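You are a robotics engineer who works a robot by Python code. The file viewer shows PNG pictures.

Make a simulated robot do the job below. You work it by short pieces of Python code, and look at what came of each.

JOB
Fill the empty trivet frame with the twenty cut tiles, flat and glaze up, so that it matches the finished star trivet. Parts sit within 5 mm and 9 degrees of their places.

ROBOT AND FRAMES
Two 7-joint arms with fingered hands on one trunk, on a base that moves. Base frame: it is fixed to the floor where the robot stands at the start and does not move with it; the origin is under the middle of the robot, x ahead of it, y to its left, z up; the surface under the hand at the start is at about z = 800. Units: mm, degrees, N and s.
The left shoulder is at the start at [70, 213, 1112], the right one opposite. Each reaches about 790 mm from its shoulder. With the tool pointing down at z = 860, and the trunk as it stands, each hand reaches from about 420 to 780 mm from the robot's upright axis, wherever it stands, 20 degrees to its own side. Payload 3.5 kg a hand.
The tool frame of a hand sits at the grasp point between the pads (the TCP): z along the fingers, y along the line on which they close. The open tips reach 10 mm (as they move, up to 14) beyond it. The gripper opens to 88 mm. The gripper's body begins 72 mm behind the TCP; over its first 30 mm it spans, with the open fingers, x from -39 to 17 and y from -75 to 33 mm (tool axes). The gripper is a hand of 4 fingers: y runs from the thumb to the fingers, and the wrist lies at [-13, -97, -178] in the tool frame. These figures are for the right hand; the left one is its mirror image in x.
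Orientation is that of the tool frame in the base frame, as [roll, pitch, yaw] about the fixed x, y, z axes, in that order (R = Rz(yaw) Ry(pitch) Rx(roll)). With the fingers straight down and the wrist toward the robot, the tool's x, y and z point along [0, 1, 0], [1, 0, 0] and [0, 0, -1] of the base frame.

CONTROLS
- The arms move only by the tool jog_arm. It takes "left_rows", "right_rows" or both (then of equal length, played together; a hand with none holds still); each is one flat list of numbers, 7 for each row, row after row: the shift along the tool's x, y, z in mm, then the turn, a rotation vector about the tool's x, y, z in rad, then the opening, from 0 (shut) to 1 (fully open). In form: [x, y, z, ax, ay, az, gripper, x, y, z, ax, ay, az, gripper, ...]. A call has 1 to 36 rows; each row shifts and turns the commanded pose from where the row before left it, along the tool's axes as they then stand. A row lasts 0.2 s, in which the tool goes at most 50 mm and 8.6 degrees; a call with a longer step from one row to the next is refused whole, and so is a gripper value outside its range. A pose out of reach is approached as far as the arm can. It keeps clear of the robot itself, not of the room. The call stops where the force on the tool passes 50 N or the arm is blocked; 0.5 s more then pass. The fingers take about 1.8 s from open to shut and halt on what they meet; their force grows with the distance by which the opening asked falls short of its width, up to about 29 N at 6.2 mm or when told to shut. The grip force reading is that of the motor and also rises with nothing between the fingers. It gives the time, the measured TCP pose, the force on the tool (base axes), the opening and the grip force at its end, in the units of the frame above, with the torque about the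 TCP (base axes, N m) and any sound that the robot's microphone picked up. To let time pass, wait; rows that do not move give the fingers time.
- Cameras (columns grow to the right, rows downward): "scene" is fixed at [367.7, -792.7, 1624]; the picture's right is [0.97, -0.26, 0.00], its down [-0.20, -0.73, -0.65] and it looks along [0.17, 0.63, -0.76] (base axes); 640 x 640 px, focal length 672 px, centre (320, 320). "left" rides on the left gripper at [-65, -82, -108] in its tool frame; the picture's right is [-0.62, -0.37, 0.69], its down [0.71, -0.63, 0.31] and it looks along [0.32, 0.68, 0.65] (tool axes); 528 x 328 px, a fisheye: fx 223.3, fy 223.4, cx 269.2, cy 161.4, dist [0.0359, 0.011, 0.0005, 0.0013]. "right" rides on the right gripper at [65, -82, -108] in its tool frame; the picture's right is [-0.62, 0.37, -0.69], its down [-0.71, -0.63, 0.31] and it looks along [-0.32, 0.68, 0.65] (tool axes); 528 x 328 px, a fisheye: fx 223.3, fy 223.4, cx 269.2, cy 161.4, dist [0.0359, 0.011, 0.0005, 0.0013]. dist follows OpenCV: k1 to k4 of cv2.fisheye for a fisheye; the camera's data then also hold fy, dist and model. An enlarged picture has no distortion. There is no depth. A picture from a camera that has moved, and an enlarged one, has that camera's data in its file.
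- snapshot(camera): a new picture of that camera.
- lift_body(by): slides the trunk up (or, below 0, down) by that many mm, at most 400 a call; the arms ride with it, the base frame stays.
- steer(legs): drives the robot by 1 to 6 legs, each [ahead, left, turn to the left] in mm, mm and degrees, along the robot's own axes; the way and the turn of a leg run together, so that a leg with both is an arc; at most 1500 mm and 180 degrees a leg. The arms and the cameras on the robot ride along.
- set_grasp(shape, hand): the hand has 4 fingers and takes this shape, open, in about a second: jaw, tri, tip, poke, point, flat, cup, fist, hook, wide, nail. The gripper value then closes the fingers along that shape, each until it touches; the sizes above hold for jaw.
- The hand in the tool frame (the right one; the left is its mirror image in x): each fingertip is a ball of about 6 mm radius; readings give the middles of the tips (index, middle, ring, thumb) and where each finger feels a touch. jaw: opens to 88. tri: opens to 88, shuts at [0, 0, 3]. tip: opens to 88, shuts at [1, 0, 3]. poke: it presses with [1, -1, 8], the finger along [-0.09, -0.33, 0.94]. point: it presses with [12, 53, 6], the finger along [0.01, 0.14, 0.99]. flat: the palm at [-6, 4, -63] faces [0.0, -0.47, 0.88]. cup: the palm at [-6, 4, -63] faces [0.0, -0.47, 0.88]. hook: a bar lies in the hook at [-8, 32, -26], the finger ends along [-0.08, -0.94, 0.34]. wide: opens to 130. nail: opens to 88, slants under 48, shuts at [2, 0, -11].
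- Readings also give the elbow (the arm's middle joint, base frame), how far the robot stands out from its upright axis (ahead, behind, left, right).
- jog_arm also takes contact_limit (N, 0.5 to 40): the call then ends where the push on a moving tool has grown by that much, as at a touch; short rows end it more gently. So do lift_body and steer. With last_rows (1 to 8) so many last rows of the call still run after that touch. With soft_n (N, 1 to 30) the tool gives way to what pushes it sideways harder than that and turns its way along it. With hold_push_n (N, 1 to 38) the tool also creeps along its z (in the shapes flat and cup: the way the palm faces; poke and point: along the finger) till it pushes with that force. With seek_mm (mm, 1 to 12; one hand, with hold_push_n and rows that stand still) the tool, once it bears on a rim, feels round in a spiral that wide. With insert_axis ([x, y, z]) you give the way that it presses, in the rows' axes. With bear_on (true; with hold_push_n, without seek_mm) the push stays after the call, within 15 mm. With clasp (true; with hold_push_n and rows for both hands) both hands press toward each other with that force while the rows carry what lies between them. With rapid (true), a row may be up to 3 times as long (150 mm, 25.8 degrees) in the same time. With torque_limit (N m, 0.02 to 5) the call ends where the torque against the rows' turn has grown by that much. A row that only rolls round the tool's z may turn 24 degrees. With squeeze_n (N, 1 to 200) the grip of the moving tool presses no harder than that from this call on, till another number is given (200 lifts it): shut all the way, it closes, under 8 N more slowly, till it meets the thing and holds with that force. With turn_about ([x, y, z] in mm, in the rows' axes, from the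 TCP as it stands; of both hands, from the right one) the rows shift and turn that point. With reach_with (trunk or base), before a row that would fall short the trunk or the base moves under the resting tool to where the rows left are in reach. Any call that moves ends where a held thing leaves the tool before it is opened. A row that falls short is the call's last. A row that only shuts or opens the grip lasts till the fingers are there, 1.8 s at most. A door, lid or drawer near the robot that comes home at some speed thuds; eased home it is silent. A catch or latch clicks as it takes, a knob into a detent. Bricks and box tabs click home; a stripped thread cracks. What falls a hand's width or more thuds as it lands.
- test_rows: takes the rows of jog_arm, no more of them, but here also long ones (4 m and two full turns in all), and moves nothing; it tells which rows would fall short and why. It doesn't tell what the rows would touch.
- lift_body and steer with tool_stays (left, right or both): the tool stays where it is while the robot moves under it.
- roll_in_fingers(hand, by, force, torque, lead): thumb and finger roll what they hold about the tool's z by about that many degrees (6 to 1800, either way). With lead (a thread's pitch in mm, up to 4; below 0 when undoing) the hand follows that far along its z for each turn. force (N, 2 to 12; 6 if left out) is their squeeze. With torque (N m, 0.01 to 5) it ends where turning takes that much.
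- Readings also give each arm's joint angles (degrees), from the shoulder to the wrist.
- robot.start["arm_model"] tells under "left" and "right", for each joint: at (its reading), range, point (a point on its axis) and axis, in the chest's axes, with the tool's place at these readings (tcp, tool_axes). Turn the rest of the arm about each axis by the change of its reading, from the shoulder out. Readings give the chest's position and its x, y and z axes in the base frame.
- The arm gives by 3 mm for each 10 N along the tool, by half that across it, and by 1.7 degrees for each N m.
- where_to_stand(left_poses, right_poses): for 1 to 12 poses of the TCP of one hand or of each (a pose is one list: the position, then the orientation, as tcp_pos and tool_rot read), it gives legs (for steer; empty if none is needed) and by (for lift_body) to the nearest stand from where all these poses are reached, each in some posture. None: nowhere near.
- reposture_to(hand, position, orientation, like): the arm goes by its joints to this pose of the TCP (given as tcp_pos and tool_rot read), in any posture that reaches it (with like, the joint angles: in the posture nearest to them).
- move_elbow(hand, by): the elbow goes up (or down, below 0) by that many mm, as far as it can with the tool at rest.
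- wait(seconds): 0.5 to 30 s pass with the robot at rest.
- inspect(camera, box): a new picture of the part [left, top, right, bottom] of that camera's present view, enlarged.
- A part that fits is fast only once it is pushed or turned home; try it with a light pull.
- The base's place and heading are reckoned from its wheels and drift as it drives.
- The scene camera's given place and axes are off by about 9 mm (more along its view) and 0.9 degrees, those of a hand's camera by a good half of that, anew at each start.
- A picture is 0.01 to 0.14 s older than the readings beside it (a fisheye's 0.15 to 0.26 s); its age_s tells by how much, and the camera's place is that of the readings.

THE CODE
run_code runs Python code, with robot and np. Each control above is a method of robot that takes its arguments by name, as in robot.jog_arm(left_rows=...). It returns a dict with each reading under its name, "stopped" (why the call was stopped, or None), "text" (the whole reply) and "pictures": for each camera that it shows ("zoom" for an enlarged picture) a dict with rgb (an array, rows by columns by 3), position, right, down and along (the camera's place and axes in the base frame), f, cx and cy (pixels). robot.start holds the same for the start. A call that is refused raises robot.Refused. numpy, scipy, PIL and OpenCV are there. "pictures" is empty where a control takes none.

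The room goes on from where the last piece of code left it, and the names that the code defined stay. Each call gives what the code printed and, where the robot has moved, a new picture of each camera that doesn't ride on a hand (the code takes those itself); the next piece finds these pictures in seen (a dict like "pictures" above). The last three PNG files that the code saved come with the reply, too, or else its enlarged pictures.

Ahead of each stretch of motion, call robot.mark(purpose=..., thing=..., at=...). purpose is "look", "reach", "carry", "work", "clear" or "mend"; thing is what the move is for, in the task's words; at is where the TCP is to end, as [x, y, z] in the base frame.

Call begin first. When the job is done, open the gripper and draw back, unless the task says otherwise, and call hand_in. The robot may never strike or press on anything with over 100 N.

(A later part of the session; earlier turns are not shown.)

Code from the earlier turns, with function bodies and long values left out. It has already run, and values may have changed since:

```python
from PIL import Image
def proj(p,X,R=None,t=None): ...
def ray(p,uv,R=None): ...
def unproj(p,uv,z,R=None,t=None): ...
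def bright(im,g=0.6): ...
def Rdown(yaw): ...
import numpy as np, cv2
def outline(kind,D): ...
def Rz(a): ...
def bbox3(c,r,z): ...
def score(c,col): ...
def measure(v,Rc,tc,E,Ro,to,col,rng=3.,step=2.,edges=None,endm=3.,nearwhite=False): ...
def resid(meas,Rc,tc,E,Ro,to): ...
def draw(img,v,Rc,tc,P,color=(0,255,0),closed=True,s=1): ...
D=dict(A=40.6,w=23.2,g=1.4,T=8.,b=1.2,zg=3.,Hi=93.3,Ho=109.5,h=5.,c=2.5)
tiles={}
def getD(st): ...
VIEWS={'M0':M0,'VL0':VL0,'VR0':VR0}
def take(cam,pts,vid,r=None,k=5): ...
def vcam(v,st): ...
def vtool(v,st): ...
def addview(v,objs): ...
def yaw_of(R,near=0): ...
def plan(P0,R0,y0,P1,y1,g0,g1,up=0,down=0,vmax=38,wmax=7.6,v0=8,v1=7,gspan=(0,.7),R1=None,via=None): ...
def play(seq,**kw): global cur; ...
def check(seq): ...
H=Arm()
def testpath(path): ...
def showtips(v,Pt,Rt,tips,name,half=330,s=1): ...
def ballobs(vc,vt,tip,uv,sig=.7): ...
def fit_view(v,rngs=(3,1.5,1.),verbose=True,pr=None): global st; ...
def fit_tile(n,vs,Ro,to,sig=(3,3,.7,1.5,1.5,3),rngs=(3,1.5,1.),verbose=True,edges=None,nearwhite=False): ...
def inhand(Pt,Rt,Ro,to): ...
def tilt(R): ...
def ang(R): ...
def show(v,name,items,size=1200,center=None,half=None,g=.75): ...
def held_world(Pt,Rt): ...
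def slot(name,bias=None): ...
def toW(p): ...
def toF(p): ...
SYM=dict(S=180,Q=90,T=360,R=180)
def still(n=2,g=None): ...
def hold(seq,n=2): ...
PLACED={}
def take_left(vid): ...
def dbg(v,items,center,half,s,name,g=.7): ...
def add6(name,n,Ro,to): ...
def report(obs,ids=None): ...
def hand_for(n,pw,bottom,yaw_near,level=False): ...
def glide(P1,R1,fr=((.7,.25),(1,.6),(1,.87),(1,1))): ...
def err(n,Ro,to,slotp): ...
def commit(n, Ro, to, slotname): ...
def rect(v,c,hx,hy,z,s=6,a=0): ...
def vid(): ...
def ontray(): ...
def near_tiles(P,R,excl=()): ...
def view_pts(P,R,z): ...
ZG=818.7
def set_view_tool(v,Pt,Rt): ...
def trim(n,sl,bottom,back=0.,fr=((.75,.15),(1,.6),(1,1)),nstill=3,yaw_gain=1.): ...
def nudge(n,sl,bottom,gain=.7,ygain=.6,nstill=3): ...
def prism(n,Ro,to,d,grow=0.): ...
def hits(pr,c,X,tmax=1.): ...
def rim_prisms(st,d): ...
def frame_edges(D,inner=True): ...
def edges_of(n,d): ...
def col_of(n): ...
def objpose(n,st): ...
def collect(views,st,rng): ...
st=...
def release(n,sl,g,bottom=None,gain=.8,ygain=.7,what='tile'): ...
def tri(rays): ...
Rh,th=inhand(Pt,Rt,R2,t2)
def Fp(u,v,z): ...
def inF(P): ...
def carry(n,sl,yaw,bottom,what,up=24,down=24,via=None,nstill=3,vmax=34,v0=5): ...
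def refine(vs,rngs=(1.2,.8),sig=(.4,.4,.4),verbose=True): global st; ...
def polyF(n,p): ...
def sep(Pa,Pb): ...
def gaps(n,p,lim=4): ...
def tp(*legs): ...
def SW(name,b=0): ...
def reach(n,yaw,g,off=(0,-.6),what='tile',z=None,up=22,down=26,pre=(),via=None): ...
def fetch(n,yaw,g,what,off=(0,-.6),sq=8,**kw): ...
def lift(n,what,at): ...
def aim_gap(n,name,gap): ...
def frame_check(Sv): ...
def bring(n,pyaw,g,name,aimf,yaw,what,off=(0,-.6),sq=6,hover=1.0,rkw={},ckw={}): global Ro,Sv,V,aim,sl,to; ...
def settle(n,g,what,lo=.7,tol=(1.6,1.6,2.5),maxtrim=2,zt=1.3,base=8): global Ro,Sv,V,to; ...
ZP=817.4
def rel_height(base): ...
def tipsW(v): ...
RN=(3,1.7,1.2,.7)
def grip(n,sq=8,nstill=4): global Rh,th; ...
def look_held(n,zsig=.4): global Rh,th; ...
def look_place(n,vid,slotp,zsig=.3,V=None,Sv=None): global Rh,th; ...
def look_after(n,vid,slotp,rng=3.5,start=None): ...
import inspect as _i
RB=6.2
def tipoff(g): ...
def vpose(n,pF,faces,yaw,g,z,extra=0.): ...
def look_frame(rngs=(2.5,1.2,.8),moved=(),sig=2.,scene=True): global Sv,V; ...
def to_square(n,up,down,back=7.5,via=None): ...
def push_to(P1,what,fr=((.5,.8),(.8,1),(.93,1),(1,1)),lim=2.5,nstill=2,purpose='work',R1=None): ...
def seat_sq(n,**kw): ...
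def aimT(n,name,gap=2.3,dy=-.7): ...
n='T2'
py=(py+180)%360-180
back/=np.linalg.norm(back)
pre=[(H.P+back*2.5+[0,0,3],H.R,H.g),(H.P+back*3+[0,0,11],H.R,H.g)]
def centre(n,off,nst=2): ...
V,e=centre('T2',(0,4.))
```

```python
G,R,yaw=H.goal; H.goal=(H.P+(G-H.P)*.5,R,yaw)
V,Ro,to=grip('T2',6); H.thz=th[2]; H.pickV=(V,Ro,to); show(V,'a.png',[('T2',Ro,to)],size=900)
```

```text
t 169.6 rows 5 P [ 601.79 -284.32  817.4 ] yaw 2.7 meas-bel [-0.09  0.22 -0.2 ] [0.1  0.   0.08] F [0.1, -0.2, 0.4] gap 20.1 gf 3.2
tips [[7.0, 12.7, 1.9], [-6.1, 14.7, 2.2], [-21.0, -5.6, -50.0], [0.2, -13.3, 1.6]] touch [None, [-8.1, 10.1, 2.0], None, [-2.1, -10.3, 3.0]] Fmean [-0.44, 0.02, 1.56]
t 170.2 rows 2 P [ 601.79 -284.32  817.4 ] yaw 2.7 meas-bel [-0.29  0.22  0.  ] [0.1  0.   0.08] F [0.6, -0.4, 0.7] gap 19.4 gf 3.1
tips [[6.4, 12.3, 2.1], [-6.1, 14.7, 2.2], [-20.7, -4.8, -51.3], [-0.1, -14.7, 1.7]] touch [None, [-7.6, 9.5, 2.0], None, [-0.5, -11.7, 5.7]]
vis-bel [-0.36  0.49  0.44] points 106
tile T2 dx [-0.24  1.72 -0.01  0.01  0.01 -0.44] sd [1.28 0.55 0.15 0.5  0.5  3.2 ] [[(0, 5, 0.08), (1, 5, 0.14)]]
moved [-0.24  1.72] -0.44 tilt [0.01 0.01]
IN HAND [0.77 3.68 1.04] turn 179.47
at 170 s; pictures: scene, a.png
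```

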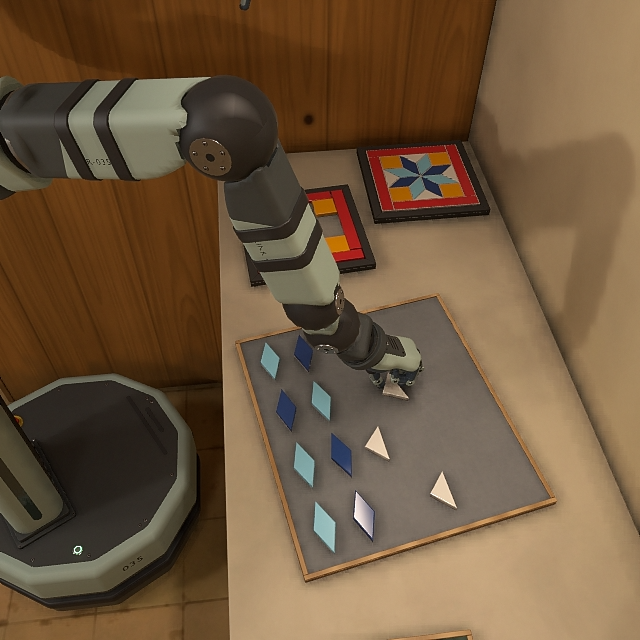

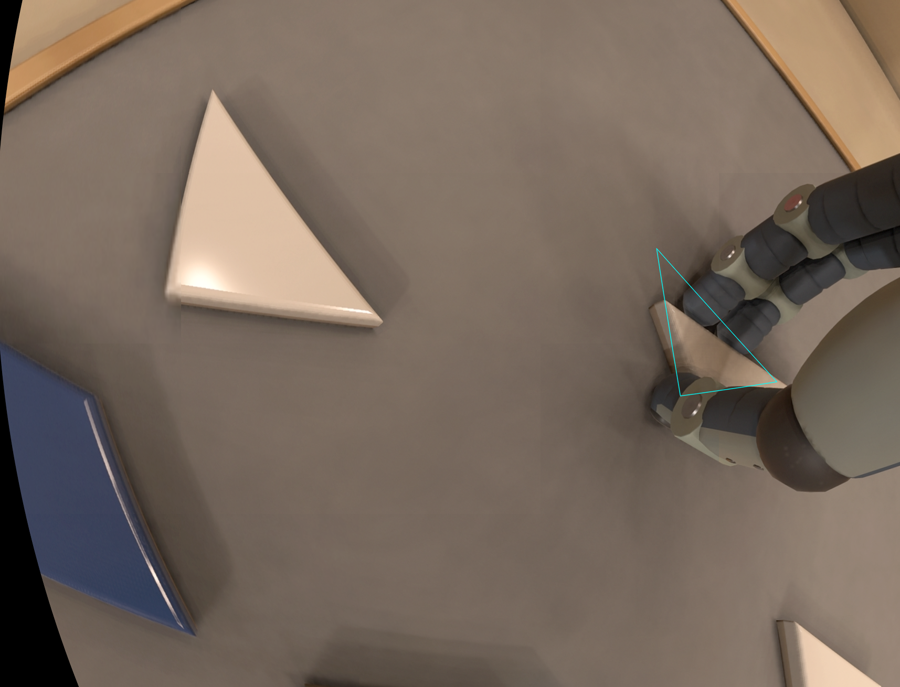

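```python
Pt,Rt=vtool(V,st); Rc,tc=vcam(V,st)
Sv=take('scene',bbox3(np.r_[st['T2'][:2],816],45,816),'S'+vid())
show(Sv,'b.png',[],size=700)
show(V,'a.png',[],size=1000,center=np.r_[st['T2'][:2],816],half=260)
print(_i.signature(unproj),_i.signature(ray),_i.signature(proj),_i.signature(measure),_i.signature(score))
u,w=proj(V,np.r_[st['T2'][:2],816],Rc,tc); print(u,w,V['rgb'].shape,V['f'])
```

```text
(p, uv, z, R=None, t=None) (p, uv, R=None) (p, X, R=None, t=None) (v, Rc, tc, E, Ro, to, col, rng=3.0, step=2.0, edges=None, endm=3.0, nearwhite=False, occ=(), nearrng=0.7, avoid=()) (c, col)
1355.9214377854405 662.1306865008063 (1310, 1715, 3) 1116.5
at 170 s; pictures: b.png, a.png
```

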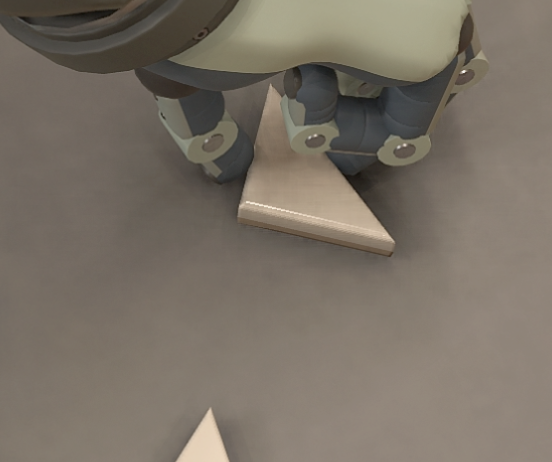

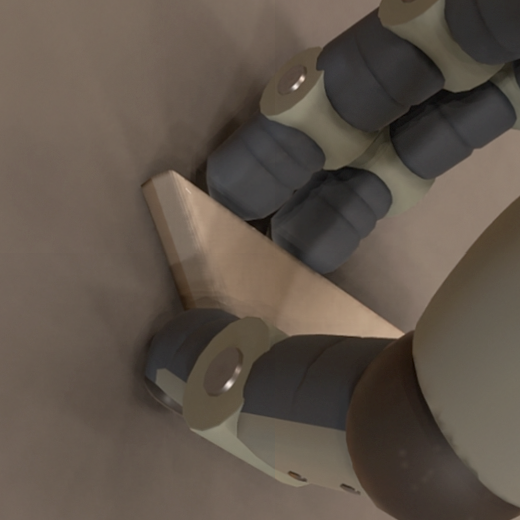

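```python
print(Sv['rgb'].shape)
Rs,ts=vcam(Sv,st)
pts=np.array([unproj(Sv,np.array(uv,float),816.8,Rs,ts) for uv in[(239,204),(394,244),(273,86)]]); print(pts)
c=pts.mean(0); a=np.degrees(np.arctan2(*(pts[0]-(pts[1]+pts[2])/2)[1::-1])); print(c,a)
Ro,to=fit_tile('T2',[V,Sv],Rz(a),np.r_[c[:2],816.8],sig=(2,2,.1,.3,.3,4),rngs=(3,2,1.2,.8),avoid=tipsW(V))
print(to,ang(Ro),inhand(Pt,Rt,Ro,to)[1],(ang(Ro)-yaw_of(Rt))%360)
show(V,'a.png',[('T2',Ro,to)],size=1000,center=np.r_[st['T2'][:2],816],half=260); show(Sv,'b.png',[('T2',Ro,to)],size=700)
Rh_,th_=inhand(Pt,Rt,Ro,to); print(np.c_[outline('T',D),np.zeros(3)]@Rh_.T+th_)
```

```text
(462, 552, 3)
[[ 585.53 -299.26  816.8 ]
 [ 617.89 -319.19  816.8 ]
 [ 604.2  -268.22  816.8 ]]
[ 602.54 -295.56  816.8 ] -167.73146641262406
tile T2 dx [ 0.31  0.82 -0.   -0.01  0.    3.35] sd [0.09 0.24 0.1  0.29 0.3  0.3 ] [[(1, 14, 0.03)], [(1, 16, -0.03), (2, 10, -0.0)]]
[ 602.86 -294.73  816.8 ] -164.3786660913206 [-10.97   0.89   1.02] 192.81150935572913
[[-14.96 -16.66   1.01]
 [-35.16  15.44   0.97]
 [ 17.14   3.55   1.07]]
at 170 s; pictures: a.png, b.png
```

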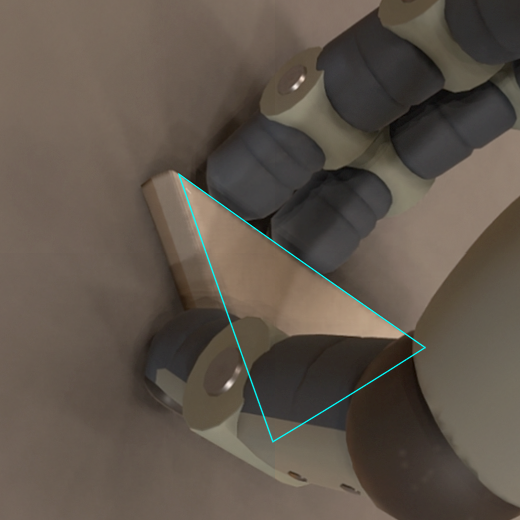

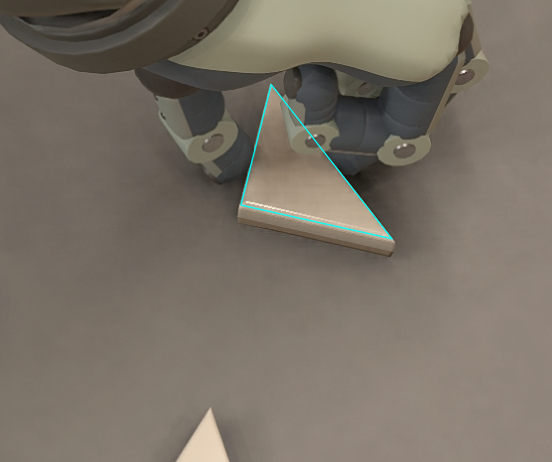

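```python
r=play(still(4)); print(r['right_fingertips'],r.get('right_touch'))
V=take('right',view_pts(H.P,H.R,816),'R'+vid()); addview(V,near_tiles(H.P,H.R,['T2']))
Pt,Rt=fit_view(V,rngs=(2.5,1.2,.8),verbose=False)
Sv=take('scene',bbox3(np.r_[to[:2],816],45,816),'S'+vid())
R2,t2=fit_tile('T2',[V,Sv],Ro,to,sig=(2,2,.1,.3,.3,4),rngs=(3,2,1.2,.8),avoid=tipsW(V))
print(t2-to,ang(R2)-ang(Ro)); Ro,to=R2,t2
show(V,'a.png',[('T2',Ro,to)],size=1000,center=np.r_[to[:2],816],half=260); show(Sv,'b.png',[('T2',Ro,to)],size=700)
```

```text
t 171.1 rows 4 P [ 601.79 -284.32  817.4 ] yaw 2.7 meas-bel [-0.19  0.22  0.  ] [0.1  0.   0.08] F [-0.1, -0.2, 0.9] gap 19.1 gf 2.8
[[6.4, 12.3, 2.1], [-6.6, 15.2, 2.9], [-20.7, -4.8, -51.3], [-0.1, -14.7, 1.7]] [None, [-8.0, 10.1, 3.2], None, [-0.6, -12.6, 5.0]]
tile T2 dx [ 0.18 -0.01 -0.    0.    0.01 -0.26] sd [0.09 0.23 0.1  0.29 0.3  0.31] [[(1, 12, 0.03)], [(1, 16, -0.02), (2, 11, 0.0)]]
[ 0.18 -0.01 -0.  ] -0.2595951718865308
at 171 s; pictures: scene, a.png, b.png
```

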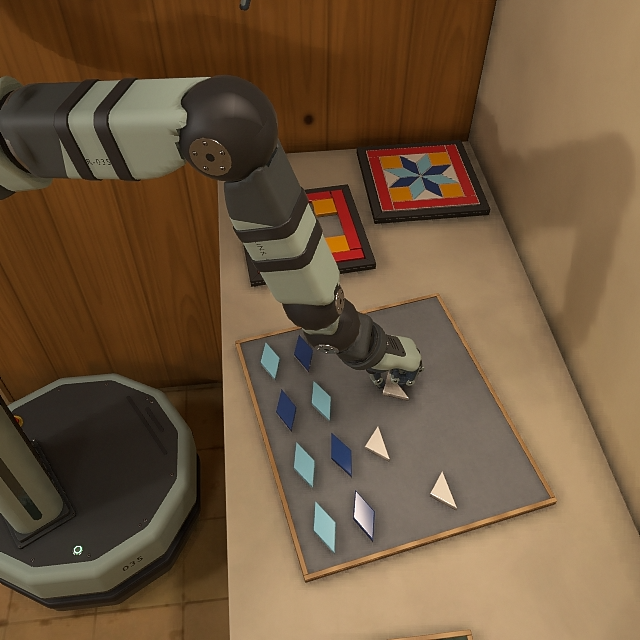

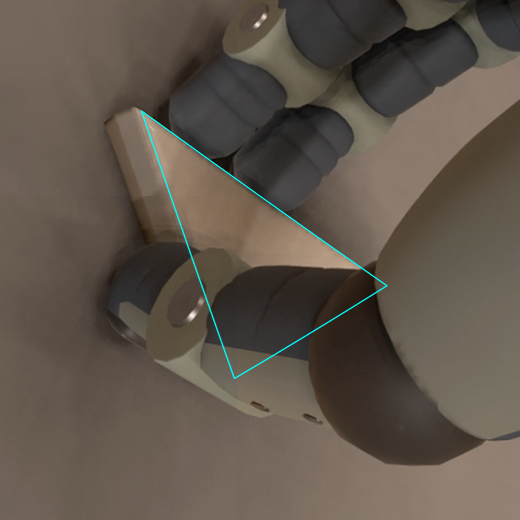

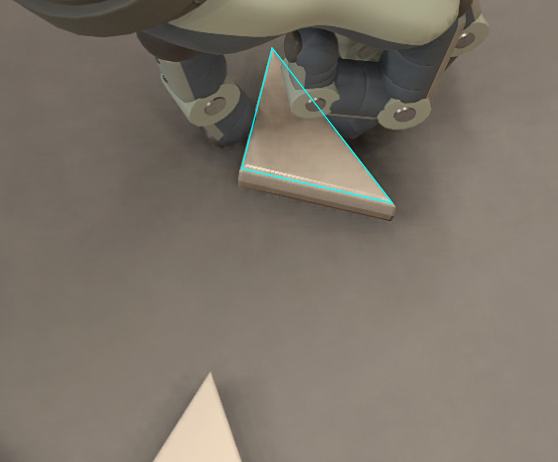

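```python
st['T2_old']=st['T2'].copy(); tiles['T2_old']=dict(tiles['T2'])
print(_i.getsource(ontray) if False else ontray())
del tiles['T2_old'], st['T2_old']
st['T2']=np.r_[to[:2],ang(Ro)]; H.P,H.R=Pt,Rt; H.y=yaw_of(Rt,H.y)
def dgrasp(n,side,s=10.,yv=24.3):
    o=outline('T',D); A_=o[0]; X=o[1] if side>0 else o[2]; Y=o[2] if side>0 else o[1]
    S=A_+(Y-A_)/np.linalg.norm(Y-A_)*s; e=(X-S)/np.linalg.norm(X-S); c=X-yv*e
    yaw=(st[n][2]+np.degrees(np.arctan2(e[1],e[0]))+180)%360-180
    off=(Rdown(yaw).T@Rz(st[n][2])@np.r_[-c,0])[:2]
    return yaw,off
for n,sl_ in(('T2','T1'),('T2','T0'),('T4','T0'),('T4','T1'),('T1','T3'),('T3','T3'),('T1','T2'),('T3','T2')):
    for side in(1,-1):
        yaw,off=dgrasp(n,side); G=np.r_[st[n][:2],0]-Rdown(yaw)@np.r_[off,0]; w=SW(sl_)
        y2=yaw+(w[2]-st[n][2]); y2=(y2+150)%360-150
        G2=np.r_[w[:2],0]-Rdown(y2)@np.r_[off,0]
        # room of the open tips to other tiles on the tray
        cl=min(-cv2.pointPolygonTest(polyF(m,st[m]).astype(np.float32),tuple(map(float,(G+Rdown(yaw)@o)[:2])),True)-RB for m in ontray() if m!=n for o in tipoff(.6).values())
        print(n,sl_,side,'%.0f -> %.0f'%(yaw,y2),off,'room %.1f'%cl,tp((G,yaw),(G2,y2))[:90])
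```

```text
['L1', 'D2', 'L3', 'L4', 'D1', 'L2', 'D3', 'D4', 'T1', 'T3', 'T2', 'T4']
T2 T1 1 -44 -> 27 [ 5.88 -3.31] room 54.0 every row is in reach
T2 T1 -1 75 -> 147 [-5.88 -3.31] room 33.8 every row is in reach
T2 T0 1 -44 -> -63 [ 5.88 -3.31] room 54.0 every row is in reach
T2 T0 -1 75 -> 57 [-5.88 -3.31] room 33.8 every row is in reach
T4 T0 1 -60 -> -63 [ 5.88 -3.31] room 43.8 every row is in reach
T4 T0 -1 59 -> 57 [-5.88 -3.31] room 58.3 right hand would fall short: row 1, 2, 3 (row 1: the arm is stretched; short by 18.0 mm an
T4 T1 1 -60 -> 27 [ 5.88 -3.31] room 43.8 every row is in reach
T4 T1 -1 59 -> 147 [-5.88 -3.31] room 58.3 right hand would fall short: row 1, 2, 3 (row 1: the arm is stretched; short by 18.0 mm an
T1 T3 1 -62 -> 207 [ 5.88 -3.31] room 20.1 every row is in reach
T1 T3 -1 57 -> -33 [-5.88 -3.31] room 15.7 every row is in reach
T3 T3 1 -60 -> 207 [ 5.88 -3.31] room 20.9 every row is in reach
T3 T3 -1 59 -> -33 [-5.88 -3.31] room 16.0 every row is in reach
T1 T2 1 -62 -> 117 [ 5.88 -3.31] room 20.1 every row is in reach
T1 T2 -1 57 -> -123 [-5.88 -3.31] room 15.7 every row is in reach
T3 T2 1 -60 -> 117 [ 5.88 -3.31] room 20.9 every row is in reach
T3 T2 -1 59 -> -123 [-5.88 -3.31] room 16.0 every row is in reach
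at 171 s; pictures: scene
```

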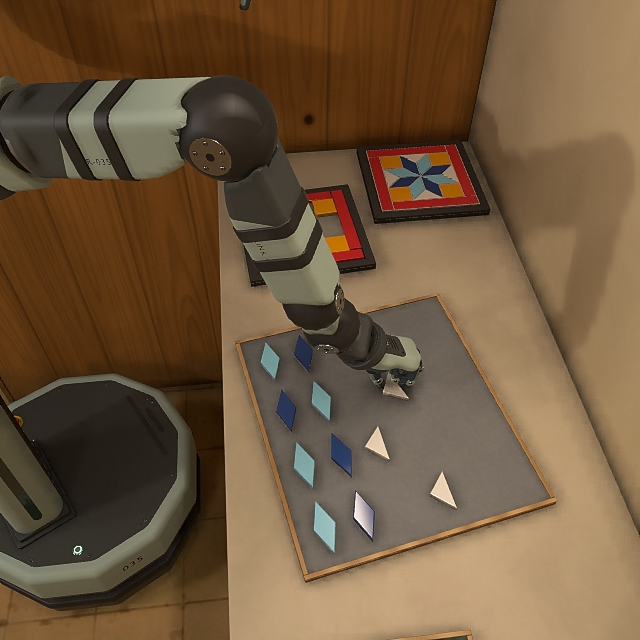

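```python
n='T2'; yaw,off=dgrasp(n,1); R=Rdown(yaw); G=np.r_[st[n][:2],ZG+.5]-R@np.r_[off,0]
robot.mark(purpose='mend',thing='white triangle tile',at=[float(a) for a in G])
P0=H.P.copy(); seq=[(P0+[0,0,1.5],H.R,.42),(P0+[0,0,6],H.R,.5),(P0+[0,0,13],H.R,.6)]
seq+=plan(P0+[0,0,13],H.R,H.y,G+[0,0,13],yaw,.6,.6,up=3,down=3,v0=5,v1=5)+[(G+[0,0,dz],R,.6) for dz in(8,4,1.2,0,0)]
for P,R_,g in seq: print(P.round(1),'%.0f %.2f'%(yaw_of(R_),g))
c=check(seq); print(c)
def look_pick(n,nw=True):
    global V,Sv
    V=take('right',view_pts(H.P,H.R,816),'R'+vid()); addview(V,near_tiles(H.P,H.R,[n])); V['held']=[(n,)+tuple(objpose(n,st))]
    Pt,Rt=fit_view(V,rngs=(3,1.5,.8),verbose=False); print('vis-bel',Pt-H.P,'points',sum(len(d) for _,_,m in V.get('obs',[]) for _,d,_ in m))
    Ro,to=fit_tile(n,[V],*objpose(n,st),sig=(1.5,1.5,.15,.3,.3,2),rngs=(3,)+RN,avoid=tipsW(V),nearwhite=nw)
    e=inhand(Pt,Rt,Ro,to)[1]; print('moved',to[:2]-st[n][:2],'%.2f'%(ang(Ro)-st[n][2]),'tile in tool',e,'z',Pt[2])
    H.P,H.R=Pt,Rt; H.y=yaw_of(Rt,H.y); return Ro,to,e
if 'every row' in c:
    r=play(seq); print(r.get('right_touch')); H.goal=(G,R,yaw)
    Ro,to,e=look_pick(n); print('wanted',off); show(V,'a.png',[(n,Ro,to)]+V['objs'],size=1000)
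    show(V,'b.png',[(n,Ro,to)],size=1000,center=to,half=300)
```

```text
[ 601.4 -283.8  819.5] 3 0.42
[ 601.4 -283.8  824. ] 3 0.50
[ 601.4 -283.8  831. ] 3 0.60
[ 601.4 -286.1  833.4] -3 0.60
[ 601.4 -288.7  834.1] -10 0.60
[ 601.4 -291.3  834.5] -17 0.60
[ 601.3 -293.8  834.7] -24 0.60
[ 601.3 -296.4  834.6] -31 0.60
[ 601.3 -299.   834.3] -38 0.60
[ 601.3 -301.3  832.2] -44 0.60
[ 601.3 -301.3  827.2] -44 0.60
[ 601.3 -301.3  823.2] -44 0.60
[ 601.3 -301.3  820.4] -44 0.60
[ 601.3 -301.3  819.2] -44 0.60
[ 601.3 -301.3  819.2] -44 0.60
every row is in reach
t 174.2 rows 15 P [ 601.29 -301.27  819.2 ] yaw -44.4 meas-bel [-0.59 -0.83 -0.6 ] [ 0.14  0.   -0.39] F [0.5, -0.8, -0.1] gap 51.1 gf 0.2
None
nothing seen
vis-bel [-0.52 -0.42  0.3 ] points 0
tile T2 dx [-1.26 -0.11 -0.    0.    0.    0.26] sd [0.47 0.66 0.15 0.3  0.3  0.98] [[(0, 6, 0.01), (1, 12, 0.01)]]
moved [-1.26 -0.11] 0.26 tile in tool [ 5.56 -4.08  2.71] z 819.496876603991
wanted [ 5.88 -3.31]
at 174 s; pictures: scene, a.png, b.png
```

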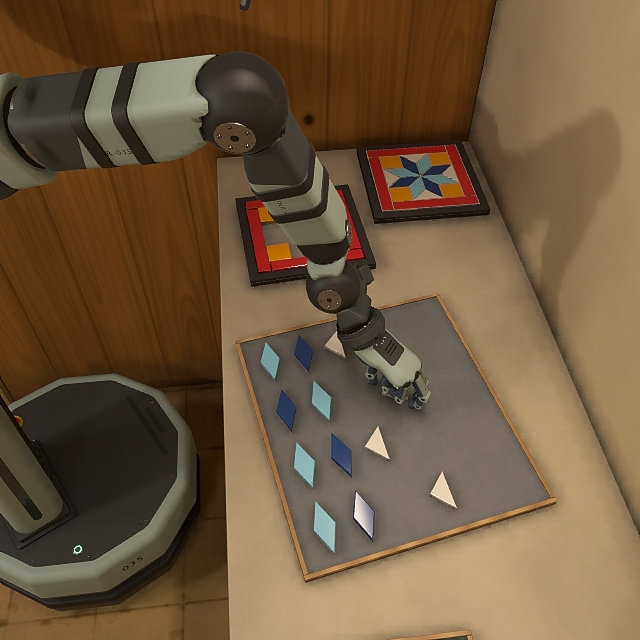

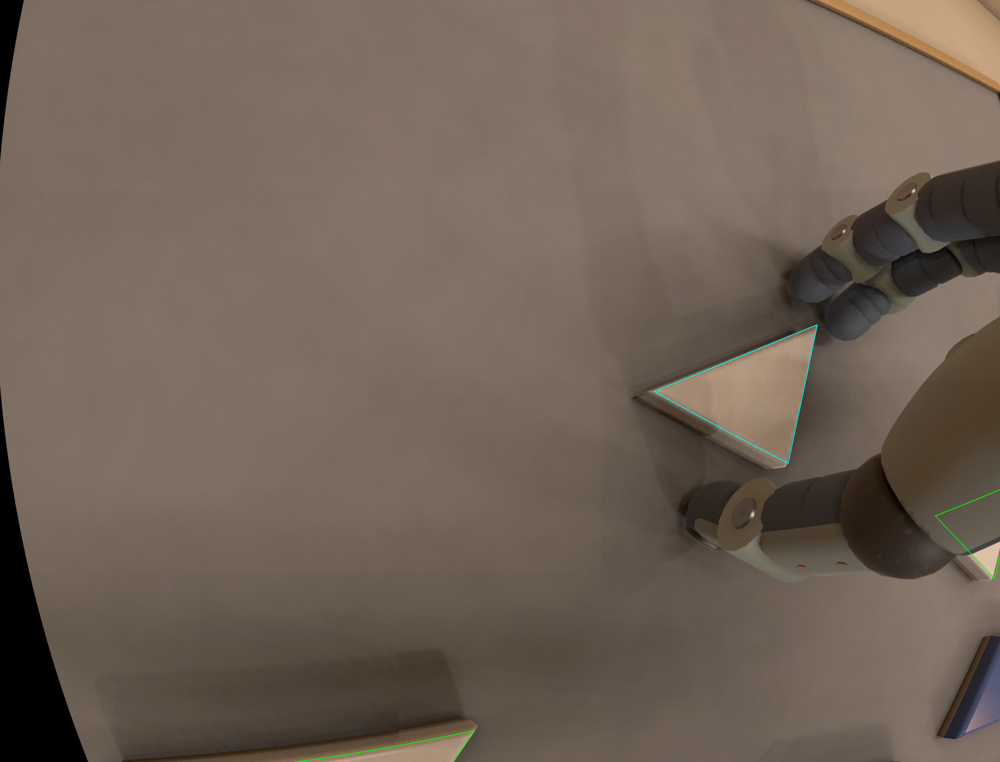

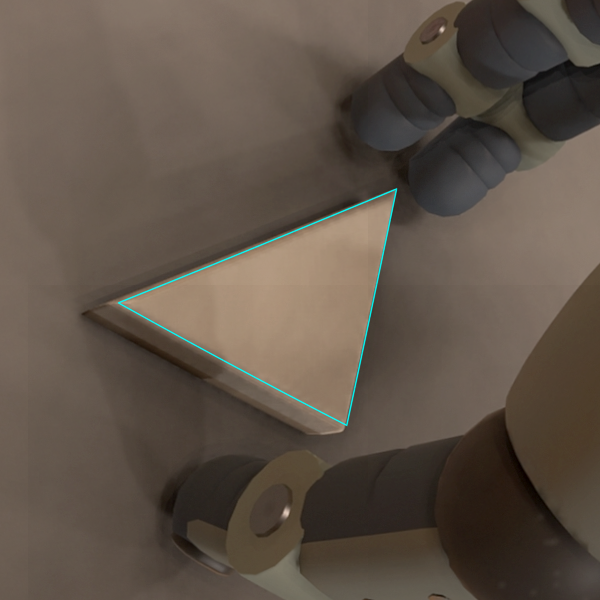

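```python
def grip2(n,Ro,to,off,sq=6,gain=.7,nstill=5,nw=True):
    global Rh,th,V
    st[n]=np.r_[to[:2],ang(Ro)]; R=H.goal[1]
    G=np.r_[to[:2],0]-R@np.r_[off,0]; G=np.r_[H.P[:2]+(G[:2]-H.P[:2])*gain,ZP]
    r=play([(G,R,H.g)]+[(G,R,0.)]*nstill,squeeze_n=sq); print('tips',r['right_fingertips'],'touch',r.get('right_touch'),'Fmean',r.get('right_mean force'))
    if r['right_gripper_force']<sq*.7: r=play(still(2)); print('tips',r['right_fingertips'],'touch',r.get('right_touch'))
    V=take('right',view_pts(H.P,H.R,816),'R'+vid()); addview(V,near_tiles(H.P,H.R,[n])); V['held']=[(n,Ro,to)]
    Pt,Rt=fit_view(V,rngs=(2.5,1.2,.8),verbose=False)
    npt=sum(len(d) for _,_,m in V.get('obs',[]) for _,d,_ in m); print('vis-bel',Pt-H.P,'points',npt)
    Ro,to=fit_tile(n,[V],Ro,to,sig=(2.5,2.5,.15 if npt>80 else .5,.5,.5,4),rngs=(5,)+RN,avoid=tipsW(V),nearwhite=nw); print('moved',to[:2]-st[n][:2],'%.2f'%(ang(Ro)-st[n][2]),'tilt',tilt(Ro))
    Rh,th=inhand(Pt,Rt,Ro,to); print('IN HAND',th,'turn %.2f'%((ang(Ro)-yaw_of(Rt))%360)); H.thz=th[2]; H.pickV=(V,Ro,to)
    return Ro,to
Ro,to=grip2('T2',Ro,to,off); show(V,'a.png',[('T2',Ro,to)],size=1000,center=to,half=300)
Sv=take('scene',bbox3(np.r_[to[:2],816],45,816),'S'+vid()); show(Sv,'b.png',[('T2',Ro,to)],size=700)
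```

```text
t 176.5 rows 6 P [ 600.26 -301.47  817.4 ] yaw -44.4 meas-bel [0.44 0.37 0.3 ] [-0.14 -0.14  0.21] F [1.0, -1.0, 3.6] gap 20.9 gf 1.5
tips [[8.4, 18.8, 3.3], [-7.0, 7.8, 4.4], [-21.0, -6.7, -46.8], [-0.3, -25.1, 2.8]] touch [[3.5, 15.1, 4.1], [-8.5, 7.2, 9.6], None, [0.8, -19.7, 3.3]] Fmean [0.41, -0.52, 3.3]
t 177.4 rows 2 P [ 600.26 -301.47  817.4 ] yaw -44.4 meas-bel [-0.26  1.67  1.5 ] [ 0.07 -0.07  0.21] F [0.2, 0.5, 4.3] gap 17.9 gf 6.1
tips [[7.3, 17.3, 3.1], [-6.7, 5.2, 3.3], [-20.5, -5.7, -51.3], [0.1, -21.9, 3.0]] touch [[5.0, 14.6, 4.8], [-3.6, 5.3, 1.3], None, [1.3, -18.2, 5.3]]
vis-bel [-0.06  1.36  1.43] points 2
tile T2 dx [  1.83   3.99  -0.16   0.06  -0.01 -10.78] sd [0.19 0.69 0.49 0.5  0.5  0.57] [[(0, 3, 0.06), (1, 22, -0.0)]]
moved [1.83 3.99] -10.78 tilt [ 0.06 -0.01]
IN HAND [ 9.   -3.99  2.21] turn 229.01
at 177 s; pictures: scene, a.png, b.png
```

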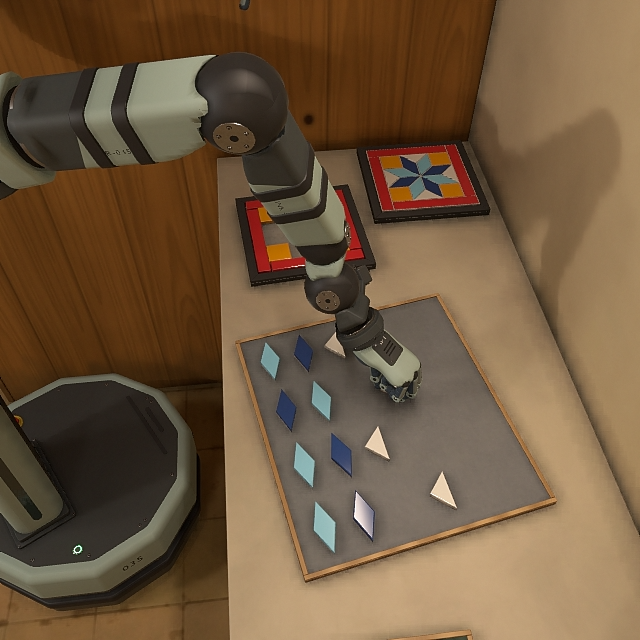

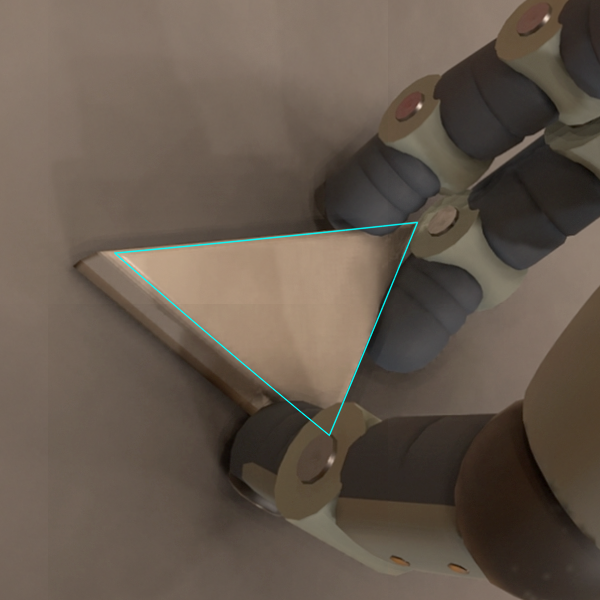

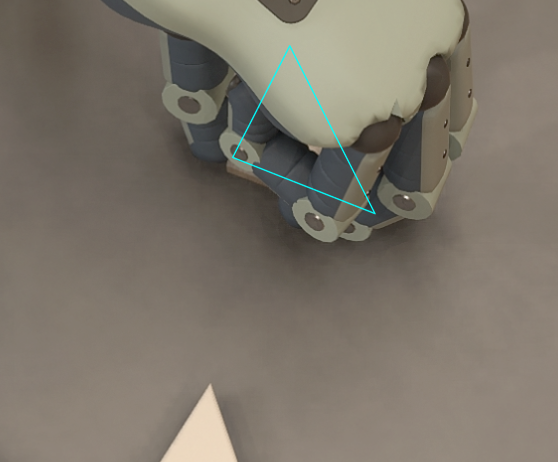

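```python
def look_held2(n,zsig=.5,nw=True):
    global Rh,th,V
    V=take('right',view_pts(H.P,H.R,820),'R'+vid()); addview(V,near_tiles(H.P,H.R,[n]))
    Pt,Rt=vtool(V,st); V['held']=[(n,Rt@Rh,Pt+Rt@th)]
    Pt,Rt=fit_view(V,rngs=(2.5,1.2,.8),verbose=False); print('vis-bel',Pt-H.P)
    Ro,to=fit_tile(n,[V],Rt@Rh,Pt+Rt@th,sig=(1.5,1.5,zsig,1.5,1.5,3),rngs=(3,)+RN,avoid=tipsW(V),nearwhite=nw); Rh,th=inhand(Pt,Rt,Ro,to)
    print('IN HAND',th,'turn %.2f'%((ang(Ro)-yaw_of(Rt))%360),'tilt',tilt(Ro),'clear %.1f'%(to[2]-st['top'][0]))
    H.P,H.R=Pt,Rt; H.y=yaw_of(Rt,H.y)
    return Ro,to
n='T2'; aim=aimT(n,'T1'); sl=slot('T1',0)
robot.mark(purpose='carry',thing='white triangle tile',at=[float(a) for a in np.r_[toW(aim)[:2],831]])
P0=H.P.copy(); r=play([(P0+[0,0,dz],H.R,0.) for dz in(1.5,2.8,4.5,8,11,12,12)]); print(r['right_fingertips'],r.get('right_touch'))
Ro,to=look_held2(n); show(V,'a.png',[(n,Ro,to)],size=1000,center=to,half=300)
Sv=take('scene',bbox3(np.r_[to[:2],820],45,820),'S'+vid()); show(Sv,'b.png',[(n,Ro,to)],size=700)
```

```text
t 179.2 rows 7 P [ 600.26 -301.47  829.4 ] yaw -44.4 meas-bel [-0.56 -0.73 -0.3 ] [-0.   -0.    0.11] F [0.3, 0.1, 0.4] gap 18.4 gf 4.5
[[6.5, 17.2, 4.2], [-6.7, 5.2, 3.3], [-21.3, -4.0, -53.0], [0.0, -21.3, 1.5]] [[4.8, 14.2, 4.3], [-3.6, 5.3, 3.0], None, [-0.3, -15.8, 1.7]]
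vis-bel [-0.45 -0.31 -0.1 ]
tile T2 dx [ 0.33 -0.3   0.05  0.05  0.03 -1.72] sd [0.19 0.72 0.47 1.47 1.49 0.62] [[(0, 2, -0.02), (1, 22, -0.0)]]
IN HAND [ 9.02 -3.54  2.16] turn 227.30 tilt [0.06 0.03] clear 10.3
at 179 s; pictures: scene, a.png, b.png
```

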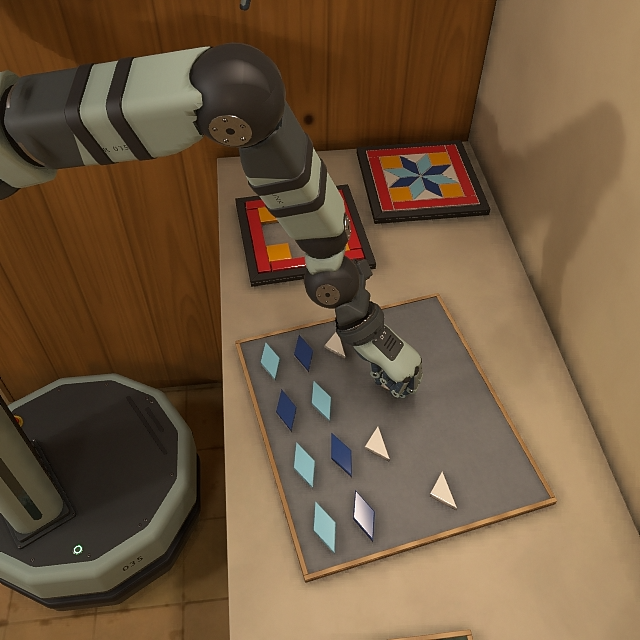

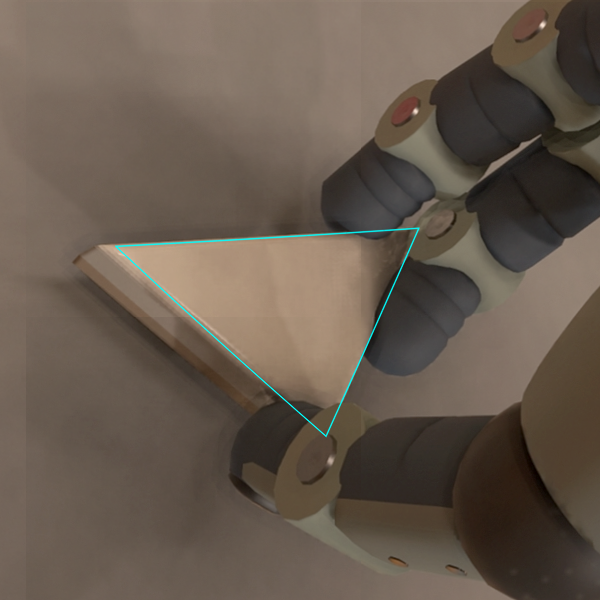

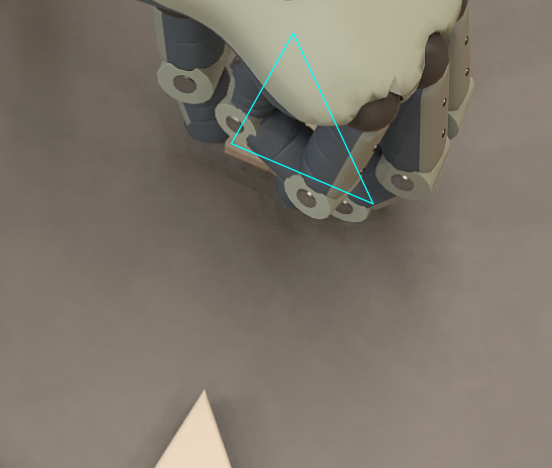

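```python
V0=V; th0,Rh0=th.copy(),Rh.copy()
r=play(still(5)); print(r['right_fingertips'],r.get('right_touch'))
Ro,to=look_held2(n); show(V,'a.png',[(n,Ro,to)],size=1000,center=to,half=300)
print(np.c_[outline('T',D),np.zeros(3)]@Rh.T+th)
def cropt(v,P,h=300):
    u,w=proj(v,P,*vcam(v,st)).astype(int); return v['rgb'][w-h:w+h,u-h:u+h].astype(float)
a=cropt(V0,vtool(V0,st)[0]); b=cropt(V,vtool(V,st)[0])
Image.fromarray(np.clip(128+3*(a-b),0,255).astype(np.uint8)).save('b.png')
```

```text
t 180.3 rows 5 P [ 599.81 -301.79  829.3 ] yaw -44.3 meas-bel [-0.31 -0.41 -0.4 ] [-0.04  0.05 -0.02] F [-0.9, -0.1, 0.4] gap 18.4 gf 3.8
[[6.5, 17.2, 4.2], [-6.7, 5.2, 3.3], [-21.3, -4.0, -53.0], [0.0, -21.3, 1.5]] [[5.1, 14.1, 4.4], [-3.3, 6.3, 2.8], None, [-0.3, -16.0, 1.9]]
vis-bel [-0.18 -0.05  0.5 ]
tile T2 dx [-0.01 -0.   -0.    0.    0.   -0.05] sd [0.19 1.5  0.5  1.49 1.5  0.62] [[(1, 22, -0.0)]]
IN HAND [ 9.01 -3.54  2.16] turn 227.24 tilt [0.02 0.05] clear 10.8
[[ -4.2  -15.76   2.14]
 [ -2.72  22.14   2.19]
 [ 33.7  -17.25   2.16]]
at 180 s; pictures: scene, a.png, b.png
```

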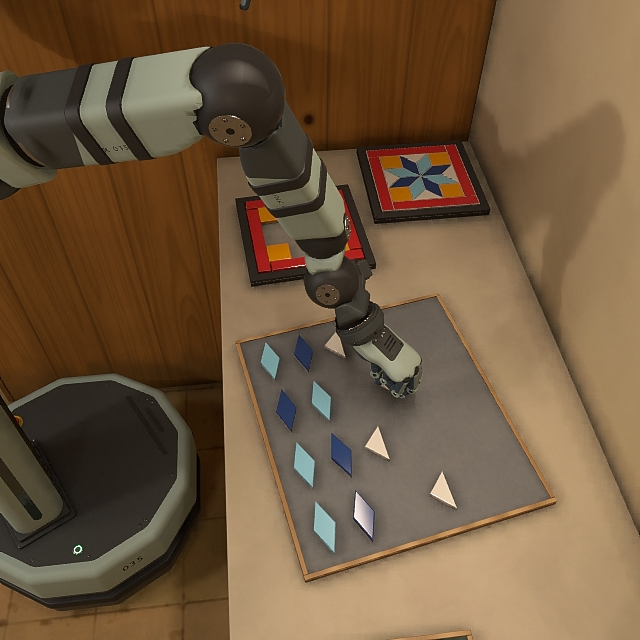

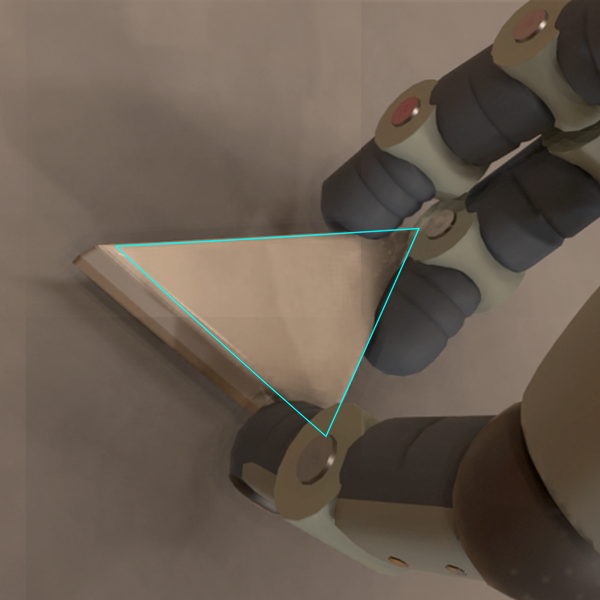

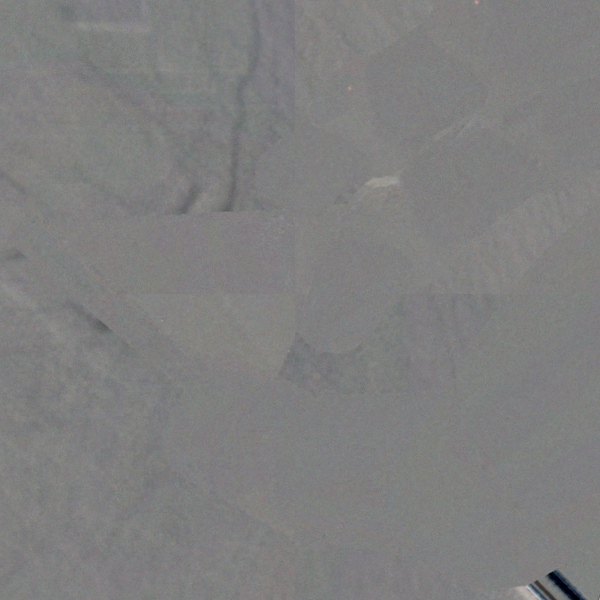

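```python
d=getD(st)
for e in edges_of('T2',d): print(e[0],e[1],e[2],e[3].tolist(),e[4])
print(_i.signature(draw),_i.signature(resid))
def crop_up(v,center,half,s,name,polys=(),g=.7):
    Rc,tc=vcam(v,st); u,w=proj(v,center,Rc,tc).astype(int); u0,w0=max(u-half,0),max(w-half,0)
    im=cv2.resize(bright(v['rgb'][w0:w+half,u0:u+half],g),None,fx=s,fy=s,interpolation=cv2.INTER_CUBIC)
    for pl,col in polys:
        for a,b in zip(pl,np.roll(pl,-1,0)):
            q=(proj(v,np.linspace(a,b,30),Rc,tc)-[u0,w0]+.5)*s-.5
            for p in q: cv2.circle(im,(int(round(p[0])),int(round(p[1]))),1,col,-1)
    Image.fromarray(im).save(name)
o=outline('T',D)
crop_up(V,to,230,2.4,'a.png',[(np.c_[o,np.full(3,z)]@Ro.T+to,c) for z,c in((-1,(0,255,255)),(-8,(255,255,0)))])
Vo=VIEWS[[k for k in VIEWS if k[0]=='R'][-4]]; print(Vo['id'])
R_,t_=objpose('T2',st)
crop_up(Vo,t_,230,2.4,'b.png',[(np.c_[o,np.full(3,z)]@R_.T+t_,c) for z,c in((-1,(0,255,255)),(-8,(255,255,0)))])
```

```text
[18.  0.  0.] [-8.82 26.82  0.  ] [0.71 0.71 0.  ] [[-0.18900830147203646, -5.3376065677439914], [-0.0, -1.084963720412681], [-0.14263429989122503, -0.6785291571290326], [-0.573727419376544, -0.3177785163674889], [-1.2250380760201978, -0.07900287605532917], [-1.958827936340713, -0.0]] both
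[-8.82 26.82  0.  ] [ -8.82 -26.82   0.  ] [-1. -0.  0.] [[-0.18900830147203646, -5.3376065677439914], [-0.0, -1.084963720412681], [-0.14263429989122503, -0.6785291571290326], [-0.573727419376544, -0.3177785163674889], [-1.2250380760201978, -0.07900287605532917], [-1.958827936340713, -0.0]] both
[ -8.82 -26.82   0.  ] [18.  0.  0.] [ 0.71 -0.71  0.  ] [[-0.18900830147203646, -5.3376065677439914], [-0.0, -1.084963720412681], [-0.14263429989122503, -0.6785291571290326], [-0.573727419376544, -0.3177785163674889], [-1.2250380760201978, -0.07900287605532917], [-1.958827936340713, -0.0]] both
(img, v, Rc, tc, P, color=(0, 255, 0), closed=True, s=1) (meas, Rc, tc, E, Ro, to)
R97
at 180 s; pictures: a.png, b.png
```

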